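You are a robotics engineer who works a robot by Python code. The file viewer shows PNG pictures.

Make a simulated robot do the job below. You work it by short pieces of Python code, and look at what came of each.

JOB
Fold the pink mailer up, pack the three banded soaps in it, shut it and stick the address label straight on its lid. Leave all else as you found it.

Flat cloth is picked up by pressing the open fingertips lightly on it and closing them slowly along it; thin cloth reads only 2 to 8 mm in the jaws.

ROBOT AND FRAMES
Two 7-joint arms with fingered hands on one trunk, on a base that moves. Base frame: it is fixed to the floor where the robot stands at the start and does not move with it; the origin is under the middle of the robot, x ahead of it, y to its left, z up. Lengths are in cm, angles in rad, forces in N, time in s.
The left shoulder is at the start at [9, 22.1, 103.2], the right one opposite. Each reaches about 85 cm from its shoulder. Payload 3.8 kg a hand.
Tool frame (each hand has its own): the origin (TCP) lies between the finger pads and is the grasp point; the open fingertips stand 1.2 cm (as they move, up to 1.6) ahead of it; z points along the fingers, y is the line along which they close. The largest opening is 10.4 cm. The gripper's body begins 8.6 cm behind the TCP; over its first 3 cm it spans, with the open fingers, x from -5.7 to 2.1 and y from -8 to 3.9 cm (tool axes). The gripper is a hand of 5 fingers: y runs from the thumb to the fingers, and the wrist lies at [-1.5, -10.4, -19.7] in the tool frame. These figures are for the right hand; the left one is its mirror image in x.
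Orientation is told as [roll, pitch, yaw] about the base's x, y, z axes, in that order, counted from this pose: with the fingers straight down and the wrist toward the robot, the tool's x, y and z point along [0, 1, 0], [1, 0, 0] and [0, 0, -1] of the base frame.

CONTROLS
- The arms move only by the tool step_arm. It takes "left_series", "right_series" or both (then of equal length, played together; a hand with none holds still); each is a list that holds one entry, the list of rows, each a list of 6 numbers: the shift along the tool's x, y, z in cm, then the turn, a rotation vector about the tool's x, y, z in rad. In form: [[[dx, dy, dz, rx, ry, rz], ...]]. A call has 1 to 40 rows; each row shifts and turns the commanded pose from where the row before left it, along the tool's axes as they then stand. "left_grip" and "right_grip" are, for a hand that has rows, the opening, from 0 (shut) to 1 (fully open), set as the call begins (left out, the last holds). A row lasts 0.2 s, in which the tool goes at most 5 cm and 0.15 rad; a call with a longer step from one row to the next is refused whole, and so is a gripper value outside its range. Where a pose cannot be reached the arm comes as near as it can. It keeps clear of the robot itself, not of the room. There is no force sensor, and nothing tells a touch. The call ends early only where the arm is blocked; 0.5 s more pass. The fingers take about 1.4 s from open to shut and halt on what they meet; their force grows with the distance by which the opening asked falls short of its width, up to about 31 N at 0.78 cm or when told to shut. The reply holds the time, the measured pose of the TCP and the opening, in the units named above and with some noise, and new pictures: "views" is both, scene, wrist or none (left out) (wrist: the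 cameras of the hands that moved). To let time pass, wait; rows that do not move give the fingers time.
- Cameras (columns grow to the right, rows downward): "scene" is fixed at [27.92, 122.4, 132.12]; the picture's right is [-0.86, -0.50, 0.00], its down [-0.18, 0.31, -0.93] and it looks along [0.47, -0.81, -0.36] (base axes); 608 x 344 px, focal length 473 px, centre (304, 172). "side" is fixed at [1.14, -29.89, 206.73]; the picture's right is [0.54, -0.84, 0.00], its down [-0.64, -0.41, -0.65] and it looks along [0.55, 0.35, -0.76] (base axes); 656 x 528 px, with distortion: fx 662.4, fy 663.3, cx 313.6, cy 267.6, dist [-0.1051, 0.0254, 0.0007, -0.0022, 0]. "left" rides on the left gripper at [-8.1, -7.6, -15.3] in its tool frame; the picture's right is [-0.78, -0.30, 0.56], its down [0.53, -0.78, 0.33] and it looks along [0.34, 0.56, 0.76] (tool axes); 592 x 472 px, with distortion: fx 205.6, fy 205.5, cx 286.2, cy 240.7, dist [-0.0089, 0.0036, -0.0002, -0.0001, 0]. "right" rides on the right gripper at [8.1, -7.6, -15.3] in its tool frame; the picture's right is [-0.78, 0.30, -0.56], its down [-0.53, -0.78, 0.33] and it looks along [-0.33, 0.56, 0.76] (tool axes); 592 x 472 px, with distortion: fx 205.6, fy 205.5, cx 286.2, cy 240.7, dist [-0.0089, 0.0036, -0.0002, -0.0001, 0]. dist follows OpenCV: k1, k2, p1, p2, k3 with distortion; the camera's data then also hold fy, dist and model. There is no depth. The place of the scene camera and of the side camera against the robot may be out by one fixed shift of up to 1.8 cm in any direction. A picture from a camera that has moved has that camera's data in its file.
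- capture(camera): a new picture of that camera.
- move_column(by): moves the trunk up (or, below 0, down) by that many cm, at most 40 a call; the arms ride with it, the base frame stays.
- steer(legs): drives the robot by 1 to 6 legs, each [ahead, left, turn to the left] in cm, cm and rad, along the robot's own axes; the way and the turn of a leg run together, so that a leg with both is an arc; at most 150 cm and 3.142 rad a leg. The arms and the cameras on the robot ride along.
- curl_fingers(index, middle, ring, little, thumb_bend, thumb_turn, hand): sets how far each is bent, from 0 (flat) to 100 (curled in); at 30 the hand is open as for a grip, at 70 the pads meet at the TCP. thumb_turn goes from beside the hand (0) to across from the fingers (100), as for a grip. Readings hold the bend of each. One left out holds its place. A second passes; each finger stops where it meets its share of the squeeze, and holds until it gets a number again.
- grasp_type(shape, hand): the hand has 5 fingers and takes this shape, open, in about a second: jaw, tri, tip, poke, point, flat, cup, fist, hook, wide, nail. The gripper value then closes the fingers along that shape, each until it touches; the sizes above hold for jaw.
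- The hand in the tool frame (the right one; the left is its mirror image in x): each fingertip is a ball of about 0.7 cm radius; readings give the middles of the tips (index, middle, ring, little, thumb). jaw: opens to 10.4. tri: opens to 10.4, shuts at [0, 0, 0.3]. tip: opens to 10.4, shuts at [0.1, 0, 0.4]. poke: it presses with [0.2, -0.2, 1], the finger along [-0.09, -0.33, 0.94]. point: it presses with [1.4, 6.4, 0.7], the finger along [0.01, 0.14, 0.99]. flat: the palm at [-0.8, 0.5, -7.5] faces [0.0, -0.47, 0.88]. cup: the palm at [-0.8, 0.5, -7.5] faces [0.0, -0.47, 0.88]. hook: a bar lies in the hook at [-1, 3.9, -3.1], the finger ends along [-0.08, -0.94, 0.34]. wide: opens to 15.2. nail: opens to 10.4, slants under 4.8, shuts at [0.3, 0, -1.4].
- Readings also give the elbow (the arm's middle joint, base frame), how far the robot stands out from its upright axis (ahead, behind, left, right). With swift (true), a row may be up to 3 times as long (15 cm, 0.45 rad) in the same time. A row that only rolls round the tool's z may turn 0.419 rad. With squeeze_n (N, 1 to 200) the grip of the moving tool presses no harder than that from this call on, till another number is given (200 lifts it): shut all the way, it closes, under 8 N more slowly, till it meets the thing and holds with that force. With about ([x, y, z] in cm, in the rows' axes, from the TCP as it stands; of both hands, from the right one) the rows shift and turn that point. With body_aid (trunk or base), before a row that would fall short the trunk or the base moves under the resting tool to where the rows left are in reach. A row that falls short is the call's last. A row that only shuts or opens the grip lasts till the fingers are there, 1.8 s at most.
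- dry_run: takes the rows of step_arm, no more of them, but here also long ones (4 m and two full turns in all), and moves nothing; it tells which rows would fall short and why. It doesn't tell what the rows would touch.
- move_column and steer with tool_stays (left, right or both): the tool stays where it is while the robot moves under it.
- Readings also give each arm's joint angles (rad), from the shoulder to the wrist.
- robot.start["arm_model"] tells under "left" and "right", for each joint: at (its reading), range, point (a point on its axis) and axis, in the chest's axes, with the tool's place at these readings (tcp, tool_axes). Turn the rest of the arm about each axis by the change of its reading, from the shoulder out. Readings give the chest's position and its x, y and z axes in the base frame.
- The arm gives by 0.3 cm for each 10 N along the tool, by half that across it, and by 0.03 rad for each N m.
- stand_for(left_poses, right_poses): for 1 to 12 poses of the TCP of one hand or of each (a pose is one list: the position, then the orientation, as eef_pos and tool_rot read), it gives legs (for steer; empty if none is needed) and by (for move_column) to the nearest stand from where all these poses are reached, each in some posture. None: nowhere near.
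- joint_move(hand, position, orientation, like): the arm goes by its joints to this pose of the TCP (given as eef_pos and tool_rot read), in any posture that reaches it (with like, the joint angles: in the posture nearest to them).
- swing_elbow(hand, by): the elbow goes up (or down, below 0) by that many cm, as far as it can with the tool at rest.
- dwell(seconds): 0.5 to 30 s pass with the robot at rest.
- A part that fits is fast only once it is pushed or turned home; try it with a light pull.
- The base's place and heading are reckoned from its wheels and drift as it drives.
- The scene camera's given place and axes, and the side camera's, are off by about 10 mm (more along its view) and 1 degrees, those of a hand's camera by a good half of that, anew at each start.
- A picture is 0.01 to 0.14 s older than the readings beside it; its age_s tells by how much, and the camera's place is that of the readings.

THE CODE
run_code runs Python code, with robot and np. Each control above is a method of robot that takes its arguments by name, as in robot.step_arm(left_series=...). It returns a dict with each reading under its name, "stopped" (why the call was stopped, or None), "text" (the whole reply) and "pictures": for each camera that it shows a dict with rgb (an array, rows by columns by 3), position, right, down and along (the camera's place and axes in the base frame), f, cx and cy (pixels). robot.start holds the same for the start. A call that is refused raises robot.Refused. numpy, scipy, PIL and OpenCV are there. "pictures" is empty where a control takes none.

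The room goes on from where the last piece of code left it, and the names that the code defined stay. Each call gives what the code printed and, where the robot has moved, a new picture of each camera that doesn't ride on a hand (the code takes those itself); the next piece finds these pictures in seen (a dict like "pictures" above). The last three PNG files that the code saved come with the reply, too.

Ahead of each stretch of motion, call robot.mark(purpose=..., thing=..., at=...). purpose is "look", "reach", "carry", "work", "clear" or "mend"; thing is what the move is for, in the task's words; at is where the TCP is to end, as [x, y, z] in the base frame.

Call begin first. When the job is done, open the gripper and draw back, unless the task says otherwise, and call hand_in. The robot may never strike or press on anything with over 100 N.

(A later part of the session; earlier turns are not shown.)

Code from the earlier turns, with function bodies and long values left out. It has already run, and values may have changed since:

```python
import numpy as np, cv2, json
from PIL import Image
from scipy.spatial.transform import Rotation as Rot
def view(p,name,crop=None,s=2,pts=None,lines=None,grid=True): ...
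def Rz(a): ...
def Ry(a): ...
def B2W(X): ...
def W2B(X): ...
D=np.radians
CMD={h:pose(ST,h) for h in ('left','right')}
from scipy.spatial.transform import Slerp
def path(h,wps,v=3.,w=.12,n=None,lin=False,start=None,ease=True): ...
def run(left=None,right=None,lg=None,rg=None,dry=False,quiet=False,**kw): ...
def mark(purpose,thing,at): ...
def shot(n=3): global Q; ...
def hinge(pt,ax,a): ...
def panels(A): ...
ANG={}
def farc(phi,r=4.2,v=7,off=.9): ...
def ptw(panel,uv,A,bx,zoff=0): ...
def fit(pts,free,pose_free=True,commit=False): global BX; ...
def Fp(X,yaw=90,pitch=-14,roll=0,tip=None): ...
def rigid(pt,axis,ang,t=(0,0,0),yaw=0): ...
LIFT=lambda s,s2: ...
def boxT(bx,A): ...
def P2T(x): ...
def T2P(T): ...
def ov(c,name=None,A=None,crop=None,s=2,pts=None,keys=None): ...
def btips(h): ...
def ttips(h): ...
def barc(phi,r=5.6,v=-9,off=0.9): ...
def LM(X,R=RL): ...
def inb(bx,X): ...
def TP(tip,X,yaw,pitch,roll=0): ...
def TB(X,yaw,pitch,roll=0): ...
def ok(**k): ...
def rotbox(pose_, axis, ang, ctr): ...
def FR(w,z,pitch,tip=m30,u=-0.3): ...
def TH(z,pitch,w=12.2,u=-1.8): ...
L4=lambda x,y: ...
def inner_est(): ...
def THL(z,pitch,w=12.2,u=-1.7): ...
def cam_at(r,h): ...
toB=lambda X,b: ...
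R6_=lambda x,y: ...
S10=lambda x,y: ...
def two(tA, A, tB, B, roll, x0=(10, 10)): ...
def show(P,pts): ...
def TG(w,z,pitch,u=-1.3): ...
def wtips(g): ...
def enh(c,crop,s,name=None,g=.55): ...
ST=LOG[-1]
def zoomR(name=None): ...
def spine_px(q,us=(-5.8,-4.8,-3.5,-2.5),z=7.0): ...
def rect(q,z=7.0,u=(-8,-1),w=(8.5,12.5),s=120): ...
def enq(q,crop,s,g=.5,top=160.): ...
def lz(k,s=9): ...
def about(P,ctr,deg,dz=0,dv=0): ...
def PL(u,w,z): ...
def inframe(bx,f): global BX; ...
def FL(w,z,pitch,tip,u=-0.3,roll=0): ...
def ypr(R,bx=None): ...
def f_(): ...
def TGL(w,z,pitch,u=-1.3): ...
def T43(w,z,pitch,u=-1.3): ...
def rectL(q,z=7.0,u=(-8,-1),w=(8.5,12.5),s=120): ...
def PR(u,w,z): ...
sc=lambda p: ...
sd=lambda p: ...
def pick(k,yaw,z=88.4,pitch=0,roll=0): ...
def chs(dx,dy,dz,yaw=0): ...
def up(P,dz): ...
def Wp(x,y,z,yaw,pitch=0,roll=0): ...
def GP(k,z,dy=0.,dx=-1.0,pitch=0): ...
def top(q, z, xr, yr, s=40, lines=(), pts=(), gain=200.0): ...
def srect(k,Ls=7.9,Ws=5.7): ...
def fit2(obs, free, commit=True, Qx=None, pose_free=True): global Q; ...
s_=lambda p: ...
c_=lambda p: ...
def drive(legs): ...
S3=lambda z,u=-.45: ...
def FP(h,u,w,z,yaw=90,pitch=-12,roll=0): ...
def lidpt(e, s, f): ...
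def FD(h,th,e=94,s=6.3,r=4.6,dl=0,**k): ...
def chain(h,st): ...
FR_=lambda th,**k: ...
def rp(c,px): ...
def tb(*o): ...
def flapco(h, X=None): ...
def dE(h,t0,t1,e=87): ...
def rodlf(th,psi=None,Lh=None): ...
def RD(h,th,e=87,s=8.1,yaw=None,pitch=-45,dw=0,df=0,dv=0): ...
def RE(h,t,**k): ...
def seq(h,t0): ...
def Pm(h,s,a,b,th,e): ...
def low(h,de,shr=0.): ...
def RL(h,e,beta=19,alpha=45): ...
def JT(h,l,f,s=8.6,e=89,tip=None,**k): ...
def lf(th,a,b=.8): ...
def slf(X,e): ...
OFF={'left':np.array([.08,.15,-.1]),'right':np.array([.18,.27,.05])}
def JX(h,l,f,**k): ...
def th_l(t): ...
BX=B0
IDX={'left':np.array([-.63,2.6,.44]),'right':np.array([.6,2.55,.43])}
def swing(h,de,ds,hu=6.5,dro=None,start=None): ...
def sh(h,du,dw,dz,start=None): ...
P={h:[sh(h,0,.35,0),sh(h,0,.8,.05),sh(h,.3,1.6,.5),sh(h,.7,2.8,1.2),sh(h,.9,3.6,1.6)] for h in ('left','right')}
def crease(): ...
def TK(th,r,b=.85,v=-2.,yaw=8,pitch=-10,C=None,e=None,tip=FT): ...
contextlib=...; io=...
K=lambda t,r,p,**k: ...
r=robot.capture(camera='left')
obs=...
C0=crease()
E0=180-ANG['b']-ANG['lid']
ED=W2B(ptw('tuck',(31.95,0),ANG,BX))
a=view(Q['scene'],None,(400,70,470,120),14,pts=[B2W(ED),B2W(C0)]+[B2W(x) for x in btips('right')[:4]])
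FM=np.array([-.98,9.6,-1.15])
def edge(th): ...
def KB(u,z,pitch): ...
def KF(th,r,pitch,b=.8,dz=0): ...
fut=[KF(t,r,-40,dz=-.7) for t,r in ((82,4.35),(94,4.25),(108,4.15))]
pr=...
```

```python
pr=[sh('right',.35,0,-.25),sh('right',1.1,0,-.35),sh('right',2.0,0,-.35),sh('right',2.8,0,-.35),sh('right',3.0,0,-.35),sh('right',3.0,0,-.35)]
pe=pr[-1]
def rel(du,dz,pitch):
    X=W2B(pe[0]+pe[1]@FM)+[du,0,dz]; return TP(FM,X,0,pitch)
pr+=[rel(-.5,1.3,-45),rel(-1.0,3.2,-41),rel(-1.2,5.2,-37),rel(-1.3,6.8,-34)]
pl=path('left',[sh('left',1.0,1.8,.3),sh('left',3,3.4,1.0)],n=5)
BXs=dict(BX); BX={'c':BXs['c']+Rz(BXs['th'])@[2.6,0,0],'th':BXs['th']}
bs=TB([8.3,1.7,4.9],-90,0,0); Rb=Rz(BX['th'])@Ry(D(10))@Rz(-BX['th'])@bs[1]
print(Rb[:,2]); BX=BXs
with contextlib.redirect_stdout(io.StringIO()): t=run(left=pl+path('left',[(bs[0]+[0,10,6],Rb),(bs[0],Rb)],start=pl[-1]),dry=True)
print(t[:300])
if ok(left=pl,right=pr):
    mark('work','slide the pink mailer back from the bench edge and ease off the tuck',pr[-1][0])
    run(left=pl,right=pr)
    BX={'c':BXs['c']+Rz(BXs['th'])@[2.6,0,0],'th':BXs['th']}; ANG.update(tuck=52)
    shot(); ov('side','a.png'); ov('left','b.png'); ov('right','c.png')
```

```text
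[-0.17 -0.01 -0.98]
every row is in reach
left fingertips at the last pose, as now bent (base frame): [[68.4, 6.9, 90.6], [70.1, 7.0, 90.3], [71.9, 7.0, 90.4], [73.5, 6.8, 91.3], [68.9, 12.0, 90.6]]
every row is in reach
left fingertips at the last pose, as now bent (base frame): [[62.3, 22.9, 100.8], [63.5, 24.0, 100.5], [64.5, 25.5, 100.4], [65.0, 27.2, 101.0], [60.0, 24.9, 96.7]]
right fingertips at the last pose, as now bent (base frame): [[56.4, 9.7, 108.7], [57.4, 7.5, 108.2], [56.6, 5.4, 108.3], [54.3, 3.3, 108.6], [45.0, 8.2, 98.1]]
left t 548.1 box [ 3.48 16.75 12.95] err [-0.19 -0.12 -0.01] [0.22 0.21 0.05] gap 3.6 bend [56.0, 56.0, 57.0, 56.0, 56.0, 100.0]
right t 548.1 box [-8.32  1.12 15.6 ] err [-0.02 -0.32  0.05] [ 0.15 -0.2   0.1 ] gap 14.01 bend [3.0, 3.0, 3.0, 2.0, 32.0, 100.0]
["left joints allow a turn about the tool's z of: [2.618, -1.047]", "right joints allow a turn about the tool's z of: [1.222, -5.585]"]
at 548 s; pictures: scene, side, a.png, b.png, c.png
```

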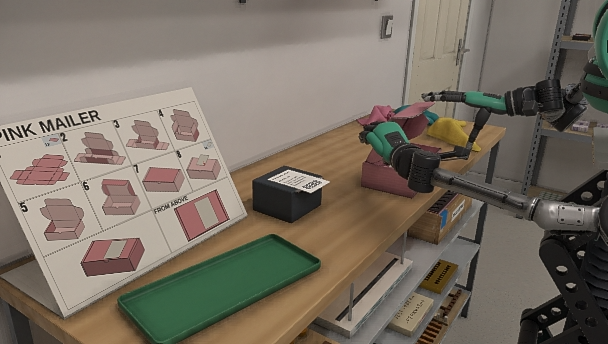

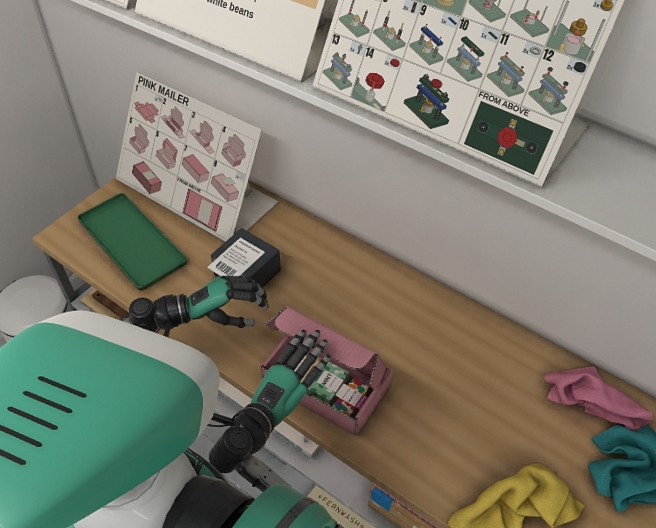

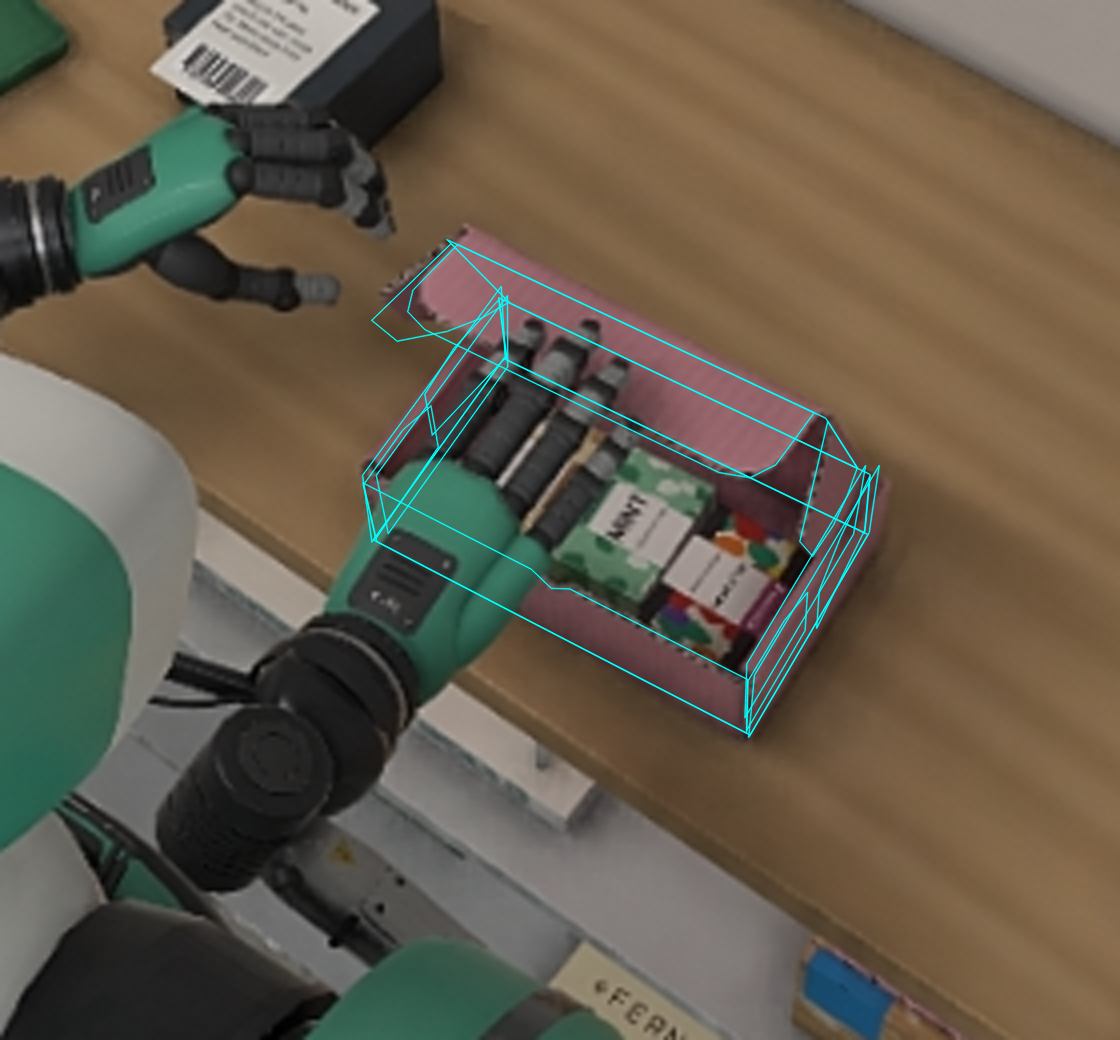

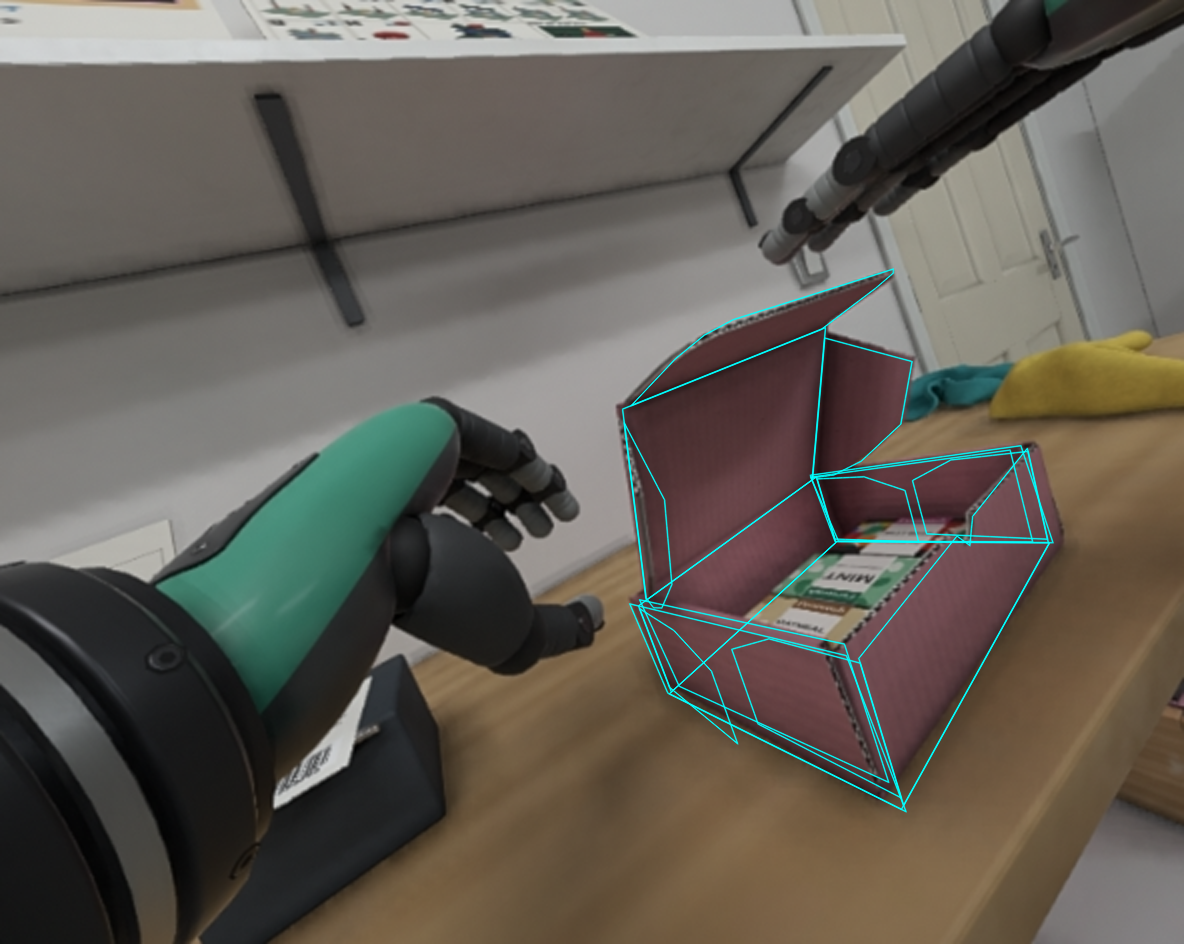

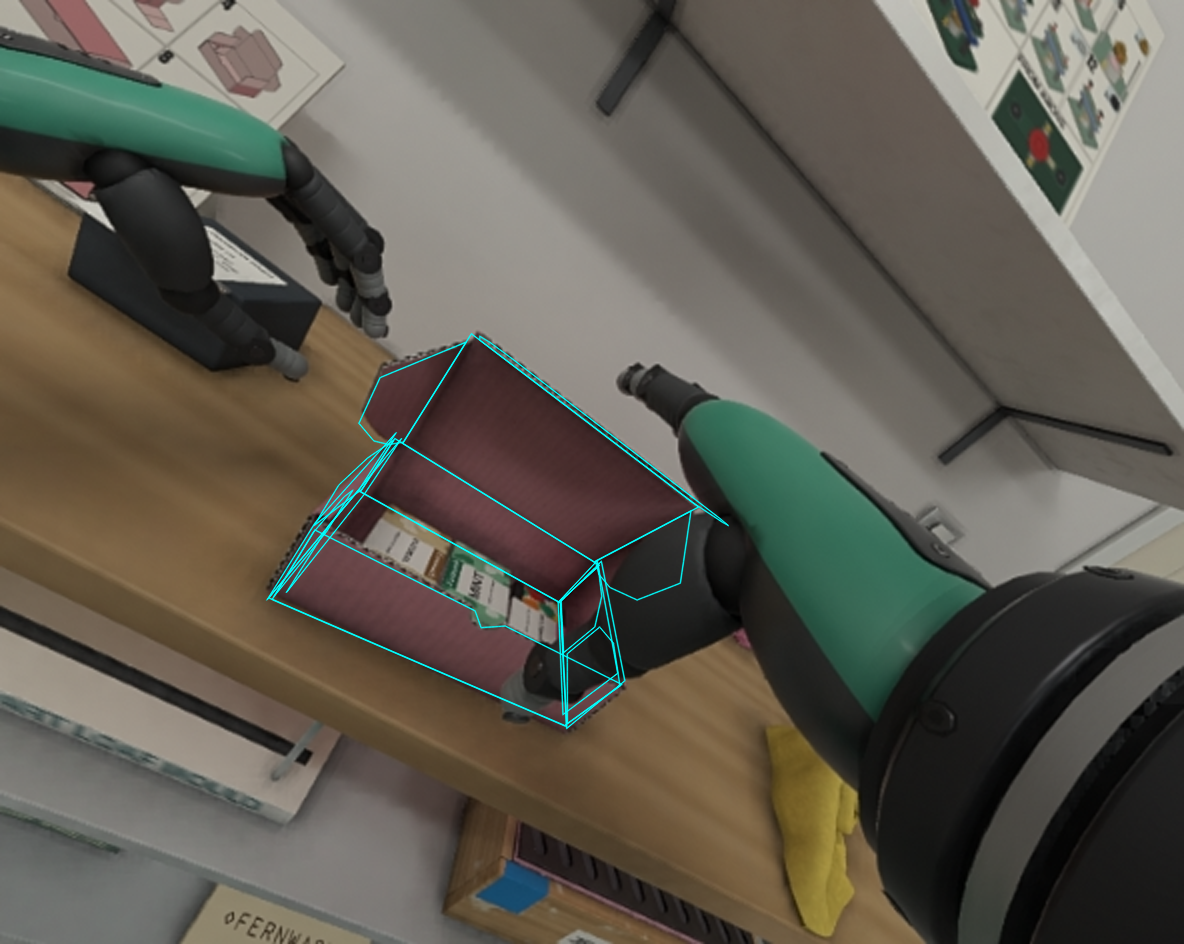

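```python
obs=[('side','f',(-13.1,11),(365,470)),('side','f',(-13.1,-11),(745,682)),('side','floor',(-6.75,-11.3),(748,738)),('side','dL',(23.4,15.8),(383,293)),('side','lid',(25.95,10.3),(464,228)),('side','lid',(25.95,-10.3),(832,416)),('side','dR',(23.4,-15.8),(806,540)),
('left','lid',(25.95,10.3),(616,406)),('left','dR',(23.4,-15.8),(916,360)),('left','dL',(23.4,15.8),(637,497)),('left','floor',(-6.75,11.1),(883,788)),('left','f',(-13.1,-11),(1037,448)),('left','f',(-13.1,11),(843,648)),('left','b',(13.1,-10.3),(813,476)),('left','floor',(-6.75,-11.1),(1063,538)),('left','tuck',(31.4,-9.1),(895,269)),
('right','floor',(-6.75,-11.1),(569,729)),('right','floor',(-6.75,11.1),(271,591)),('right','f',(-13.1,11),(316,522)),('right','dL',(23.4,15.8),(380,372)),('right','lid',(25.95,10.3),(477,333))]
ANG.update(b=92,f=88)
fit(obs,['f','b','lid','dL','dR','tuck'],commit=True)
ov('side','a.png'); ov('left','b.png')
print(crease(),btips('left'),btips('right'))
```

```text
[61.08  7.25 85.96] -0.57 {'f': np.float64(85.0), 'b': np.float64(91.7), 'lid': np.float64(22.4), 'dL': np.float64(56.6), 'dR': np.float64(78.0), 'tuck': np.float64(50.4)} res mm [1.9 1.8 2.2 1.6 0.5 2.5 2.3 3.  1.6 2.5 5.9 0.9 3.  2.3 5.1 2.8 3.5 3.5 2.1 3.6 1.3]
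[ 1.16 -0.   18.38] [[ 0.99 15.65 14.8 ]
 [ 2.13 16.83 14.46]
 [ 3.13 18.31 14.3 ]
 [ 3.68 19.96 14.99]
 [-1.4  17.68 10.73]] [[ -4.8    2.26  22.6 ]
 [ -3.51   0.09  22.76]
 [ -4.38  -1.91  22.63]
 [ -6.74  -4.16  22.76]
 [-15.99   0.71  12.2 ]]
at 548 s; pictures: a.png, b.png
```

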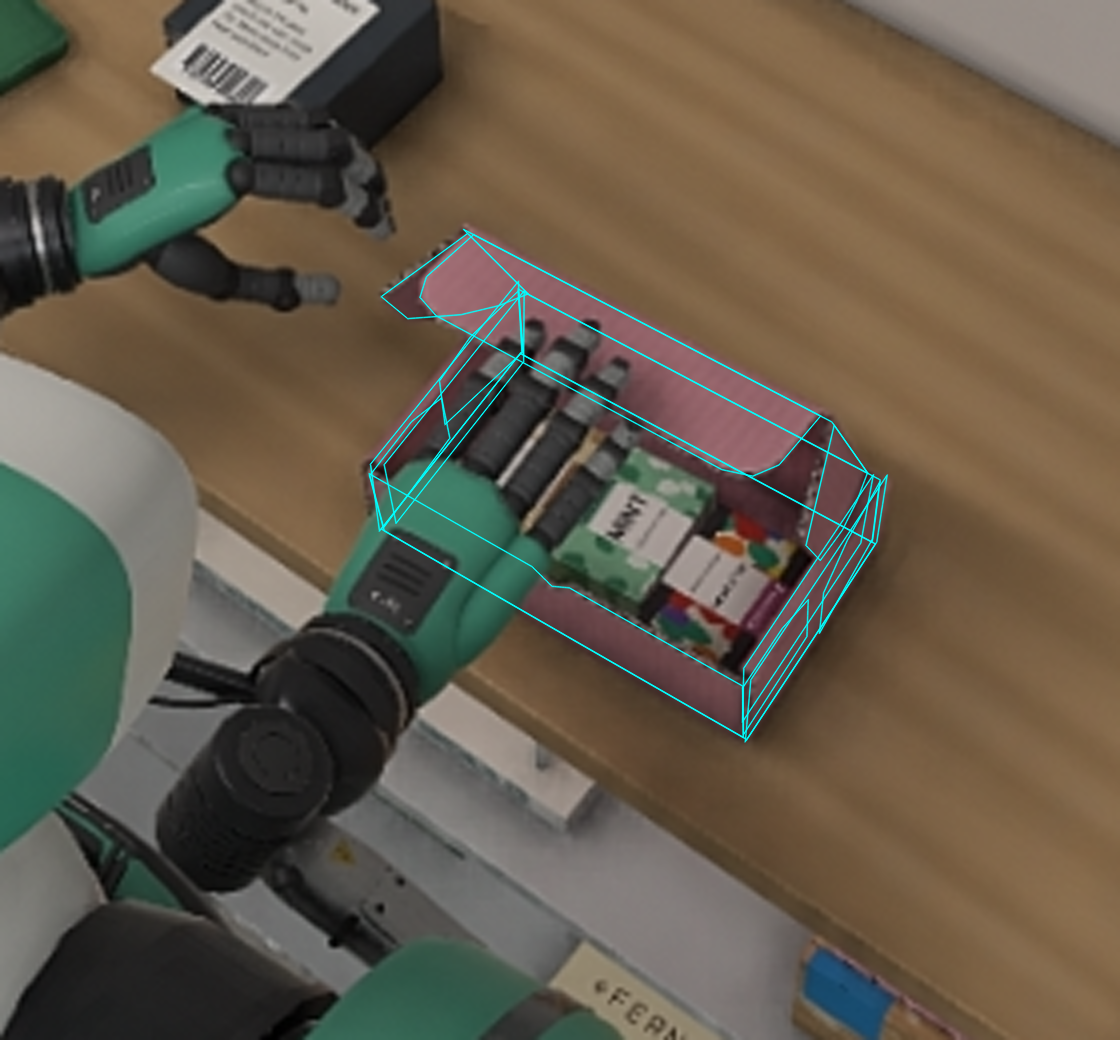

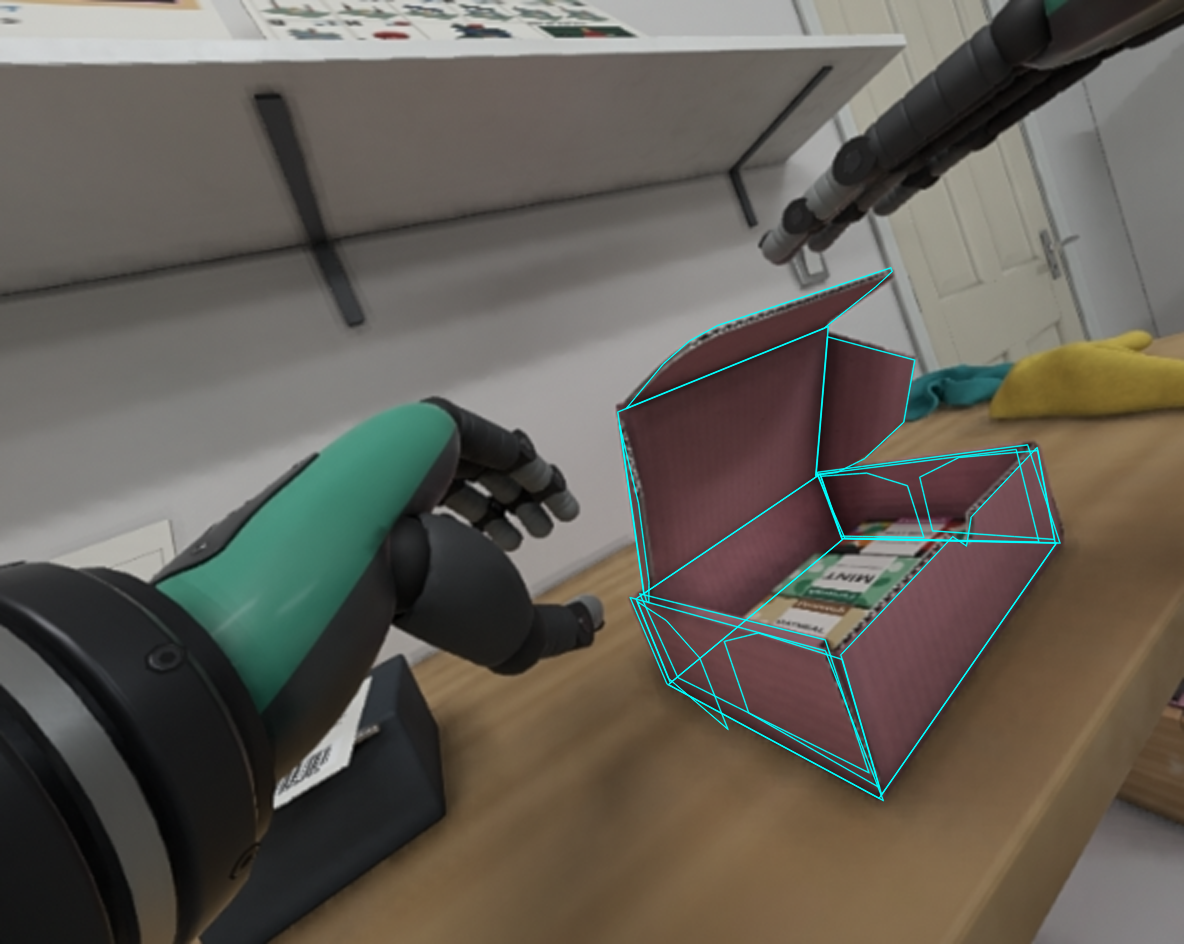

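```python
HU=6.45
OFF={'left':np.array([.1,.08,-.05]),'right':np.array([.18,.27,.05])}
def J2(h,l,f,e=71,s=9.0): return JX(h,l,f,e=e,s=s,beta=24)
pR=CMD['right']
w1=(B2W([-11.8,-7,17.5]),Slerp([0,1],Rot.from_matrix([pR[1],J2('right',5,3)[1]]))(.35).as_matrix())
w2=(B2W([-5.5,-17.2,16]),Slerp([0,1],Rot.from_matrix([pR[1],J2('right',5,3)[1]]))(.75).as_matrix())
pr=path('right',[w1,w2,J2('right',6.2,3.6),J2('right',3.6,3.5)],v=3.3,w=.13)
pl=path('left',[J2('left',6.2,3.4),J2('left',4.6,3.1)],n=7)
pl=[CMD['left']]*(len(pr)-len(pl))+pl
for h,p_ in (('left',pl),('right',pr)): print(h,[W2B(p+R@IDX[h]) for p,R in p_])
if ok(left=pl,right=pr):
    mark('reach','dust flaps and lid of the pink mailer',pr[-1][0])
    run(left=pl,right=pr,rg=.346)
    shot(); ov('side','a.png'); ov('left','b.png'); ov('right','c.png')
    for h in P: print(h,[slf(X,66) for X in btips(h)],ST[h+'_fingertips'])
```

```text
left [array([ 1.24, 15.69, 14.88]), array([ 1.24, 15.69, 14.88]), array([ 1.24, 15.69, 14.88]), array([ 1.24, 15.69, 14.88]), array([ 1.58, 15.66, 15.07]), array([ 2.25, 15.54, 15.37]), array([ 2.91, 15.32, 15.59]), array([ 3.54, 14.98, 15.73]), array([ 4.14, 14.5 , 15.8 ]), array([ 4.72, 13.84, 15.82]), array([ 4.98, 12.28, 15.91])]
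right [array([-9.16,  0.4 , 17.15]), array([-9.47, -2.57, 18.  ]), array([-9.54, -5.4 , 18.39]), array([-9.13, -8.44, 18.24]), array([ -7.7 , -11.84,  17.82]), array([ -5.68, -14.6 ,  17.28]), array([ -3.51, -15.73,  16.8 ]), array([ -0.29, -15.35,  16.32]), array([  3.33, -14.47,  15.87]), array([  4.45, -12.89,  15.76]), array([  4.48, -11.05,  15.79])]
right hand would fall short: row 2, 3, 4, 5, 6, 7 (row 2: joint 4 at its end (1 is at the shoulder); short by 1.4 cm and 0.052 rad; another posture of the arm reaches the last pose; with body_aid the robot looks for a place from which the rows are in reach)
left fingertips at the last pose, as now bent (base frame): [[66.0, 19.4, 101.9], [66.9, 20.5, 100.9], [67.8, 21.9, 100.2], [68.8, 23.4, 100.4], [62.0, 22.0, 100.1]]
right fingertips at the last pose, as now bent (base frame): [[71.1, -2.7, 105.9], [73.0, -3.4, 104.6], [73.3, -5.4, 103.4], [72.7, -8.4, 102.8], [58.3, -8.0, 99.1]]
right hand would fall short: row 2, 3, 4, 5, 6, 7 (row 2: joint 4 at its end (1 is at the shoulder); short by 1.4 cm and 0.052 rad; another posture of the arm reaches the last pose; with body_aid the robot looks for a place from which the rows are in reach)
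left fingertips at the last pose, as now bent (base frame): [[66.0, 19.4, 101.9], [66.9, 20.5, 100.9], [67.8, 21.9, 100.2], [68.8, 23.4, 100.4], [62.0, 22.0, 100.1]]
right fingertips at the last pose, as now bent (base frame): [[71.1, -2.7, 105.9], [73.0, -3.4, 104.6], [73.3, -5.4, 103.4], [72.7, -8.4, 102.8], [58.3, -8.0, 99.1]]
at 548 s; pictures: scene, side
```

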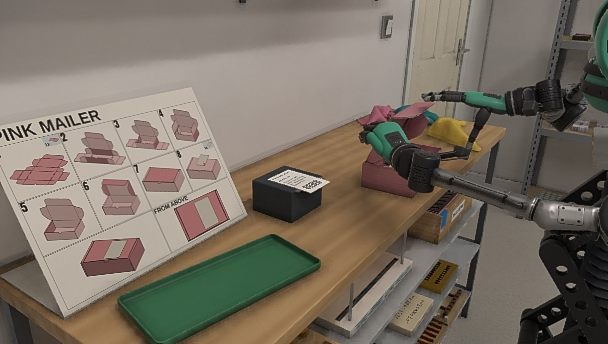

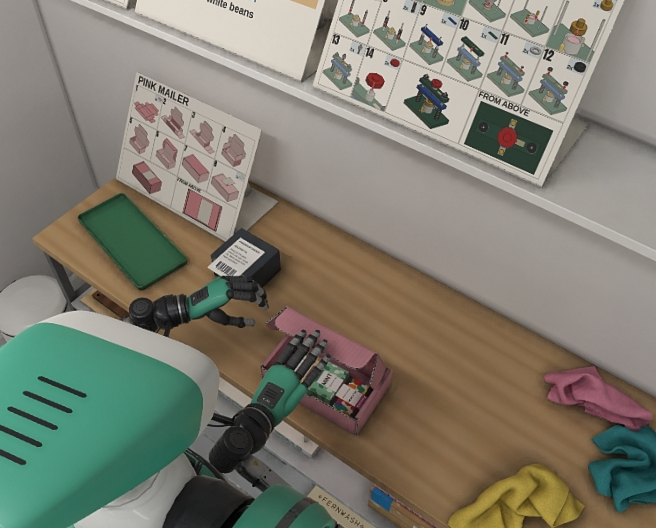

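```python
w1=TB([-8.2,-2.5,21.8],3,-22,5); w2=TB([-3.8,-10.5,22.8],10,-15,18); w3=(B2W([.5,-17,18.5]),RL('right',73,beta=20,alpha=36))
pr=path('right',[w1,w2,w3,J2('right',5.6,3.5),J2('right',3.6,3.5)],v=3.5,w=.13)
pl=path('left',[J2('left',6.2,3.4),J2('left',4.6,3.1)],n=7)
pl=[CMD['left']]*(len(pr)-len(pl))+pl
print([W2B(p+R@IDX['right']) for p,R in pr]); print([W2B(p+R@np.array([0,-3,.3])) for p,R in pr])
if ok(left=pl,right=pr):
    mark('reach','dust flaps and lid of the pink mailer',pr[-1][0])
    run(left=pl,right=pr,rg=.346)
    shot(); ov('side','a.png'); ov('left','b.png'); ov('right','c.png')
    for h in P: print(h,[slf(X,66) for X in btips(h)],ST[h+'_fingertips'])
```

```text
[array([-8.25,  1.39, 18.31]), array([-6.98, -0.07, 21.13]), array([-5.61, -1.91, 22.46]), array([-4.14, -4.4 , 22.93]), array([-2.57, -7.38, 23.2 ]), array([ -1.04, -10.07,  23.19]), array([  0.44, -13.01,  22.01]), array([  1.9 , -15.18,  20.04]), array([  3.47, -14.93,  17.66]), array([  4.49, -12.77,  15.79]), array([  4.48, -11.05,  15.79])]
[array([-13.01,   0.56,  15.51]), array([-11.95,  -0.92,  18.74]), array([-10.75,  -2.8 ,  20.47]), array([-9.31, -5.52, 21.13]), array([-7.74, -8.73, 21.58]), array([ -6.16, -11.7 ,  21.68]), array([ -4.54, -14.98,  20.44]), array([ -2.92, -17.47,  18.39]), array([ -1.17, -17.48,  15.88]), array([  0. , -15.5,  13.9]), array([ -0.  , -13.78,  13.9 ])]
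every row is in reach
left fingertips at the last pose, as now bent (base frame): [[66.0, 19.4, 101.9], [66.9, 20.5, 100.9], [67.8, 21.9, 100.2], [68.8, 23.4, 100.4], [62.0, 22.0, 100.1]]
right fingertips at the last pose, as now bent (base frame): [[71.1, -2.7, 105.9], [73.0, -3.4, 104.6], [73.3, -5.4, 103.4], [72.7, -8.4, 102.8], [58.3, -8.0, 99.1]]
left t 550.8 box [ 2.82 13.84 15.04] err [-0.26 -0.18 -0.07] [0.23 0.08 0.06] gap 3.6 bend [56.0, 56.0, 57.0, 56.0, 56.0, 100.0]
right t 550.8 box [  2.37 -13.15  14.96] err [-0.24 -0.39 -0.06] [0.31 0.08 0.04] gap 3.52 bend [58.0, 55.0, 56.0, 56.0, 58.0, 100.0]
["left joints allow a turn about the tool's z of: [1.92, -3.316]", "right joints allow a turn about the tool's z of: [3.142, -2.618]"]
left [array([ 9.11,  1.9 , -2.1 ]), array([ 7.88,  2.98, -2.47]), array([ 6.85,  4.36, -2.96]), array([ 6.62,  5.9 , -4.  ]), array([9.14, 4.44, 2.37])] [[-0.59, 2.49, 0.38], [1.08, 2.49, 0.39], [2.84, 2.46, 0.03], [4.24, 2.8, -1.17], [0.03, -2.61, 0.28]]
right [array([ 9.24,  1.27, -1.46]), array([ 8.  ,  2.25, -2.16]), array([ 6.98,  3.5 , -2.61]), array([ 6.77,  5.2 , -3.5 ]), array([9.29, 3.57, 2.44])] [[0.6, 2.29, 0.4], [-1.09, 2.63, 0.36], [-2.74, 2.61, 0.08], [-4.19, 2.75, -1.19], [0.03, -2.2, 0.23]]
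at 551 s; pictures: scene, side, a.png, b.png, c.png
```

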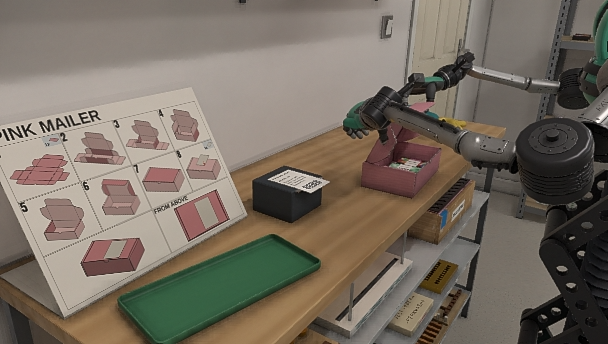

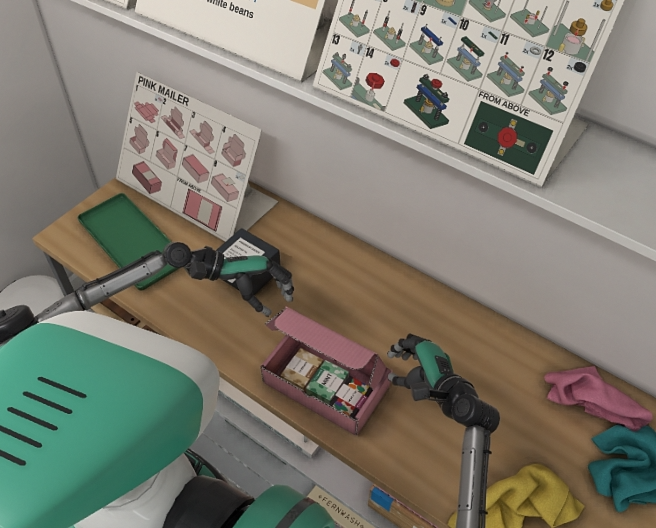

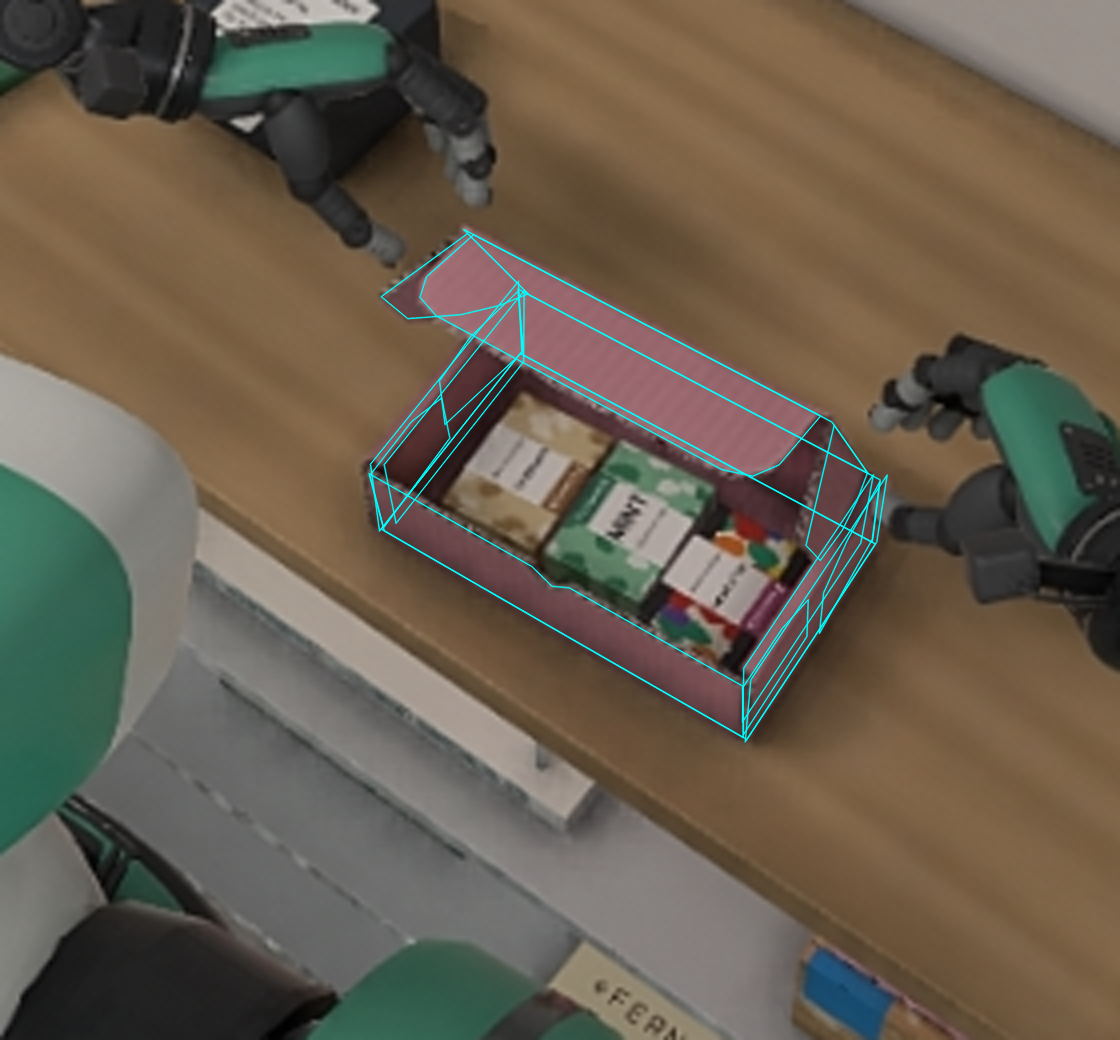

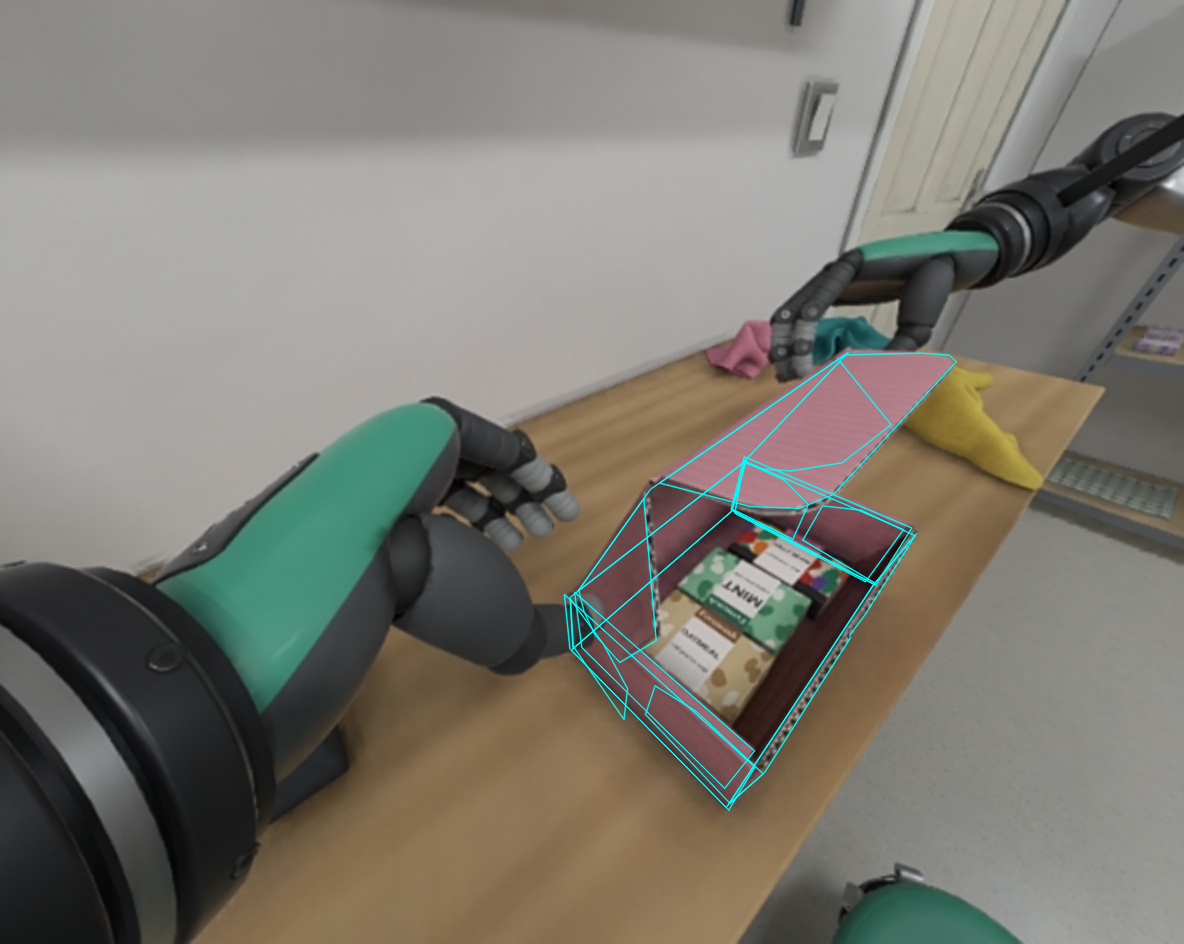

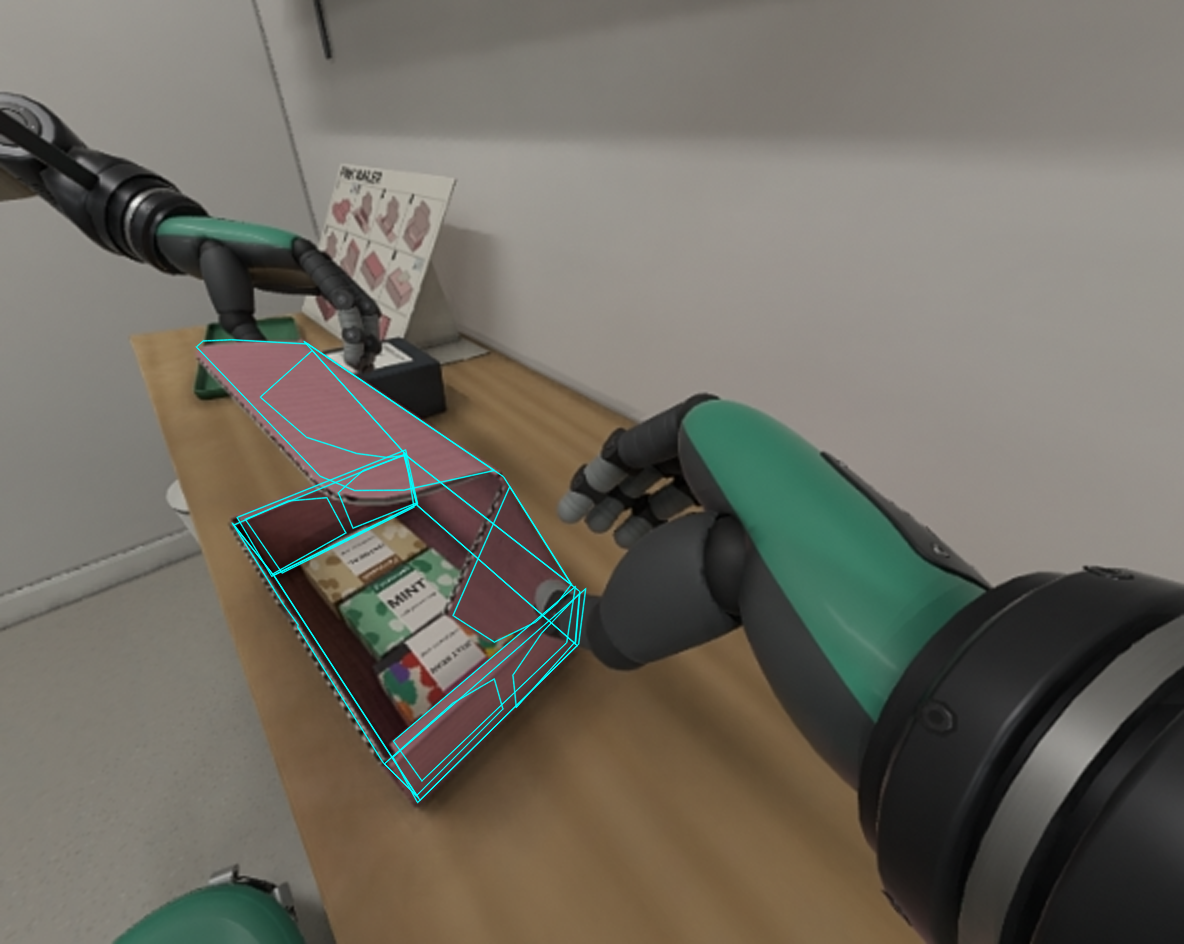

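```python
OFF={'left':np.array([.18,.12,0]),'right':np.array([.2,.33,.05])}
THB={'left':np.array([0,-2.65,.27]),'right':np.array([0,-2.55,.25])}
def J3(h,t,dl=0): 
    l,f=lf(t,3.9-(t-57)*.007,.82); return J2(h,l+dl,f+(.45 if t<80 else .45-(t-80)*.02),e=70)
pl=[J3('left',57,1.0),J3('left',57,.3)]+[J3('left',t) for t in (61,70,79,87,94,99,101)]
pr=[J3('right',78,1.3),J3('right',78,.6),J3('right',78,.15),J3('right',78),J3('right',80)]+[J3('right',t) for t in (87,94,99,101)]
if ok(left=pl,right=pr):
    mark('work','fold the dust flaps in with the thumbs',pr[-1][0])
    run(left=pl,right=pr,rg=.39)
    ANG.update(dL=101,dR=101,lid=20)
    shot(); ov('side','a.png'); ov('left','b.png'); ov('right','c.png')
    for h in P: print(h,[slf(X,68) for X in btips(h)],ST[h+'_fingertips'])
```

```text
every row is in reach
left fingertips at the last pose, as now bent (base frame): [[65.2, 15.1, 101.6], [66.1, 16.1, 100.7], [67.0, 17.5, 100.0], [68.0, 19.0, 100.3], [61.2, 17.6, 99.8]]
right fingertips at the last pose, as now bent (base frame): [[64.9, -0.7, 101.6], [66.1, -1.6, 100.7], [66.8, -2.9, 100.0], [67.8, -4.6, 100.2], [61.3, -2.9, 99.9]]
left t 553.1 box [ 2.21  9.58 14.86] err [-0.13 -0.05 -0.01] [0.31 0.09 0.05] gap 3.64 bend [56.0, 56.0, 57.0, 56.0, 56.0, 100.0]
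right t 553.1 box [ 2.23 -9.49 14.83] err [-0.05 -0.28 -0.04] [-0.04  0.03  0.14] gap 4.18 bend [55.0, 55.0, 54.0, 54.0, 54.0, 100.0]
["left joints allow a turn about the tool's z of: [2.618, -3.142]", "right joints allow a turn about the tool's z of: [2.967, -2.793]"]
left [array([ 9.27, -2.36, -1.14]), array([ 8.07, -1.28, -1.58]), array([ 7.06,  0.11, -2.13]), array([ 6.89,  1.65, -3.18]), array([9.06, 0.18, 3.41])] [[-0.59, 2.49, 0.38], [1.08, 2.49, 0.39], [2.84, 2.46, 0.03], [4.24, 2.8, -1.17], [0.01, -2.69, 0.32]]
right [array([ 9.24, -2.55, -1.28]), array([ 8.05, -1.42, -1.73]), array([ 7.15, -0.28, -2.42]), array([ 6.87,  1.46, -3.32]), array([9.04, 0.11, 3.6 ])] [[0.62, 2.65, 0.4], [-1.09, 2.63, 0.36], [-2.65, 2.83, 0.03], [-4.21, 2.94, -1.18], [0.04, -2.88, 0.36]]
at 553 s; pictures: scene, side, a.png, b.png, c.png
```

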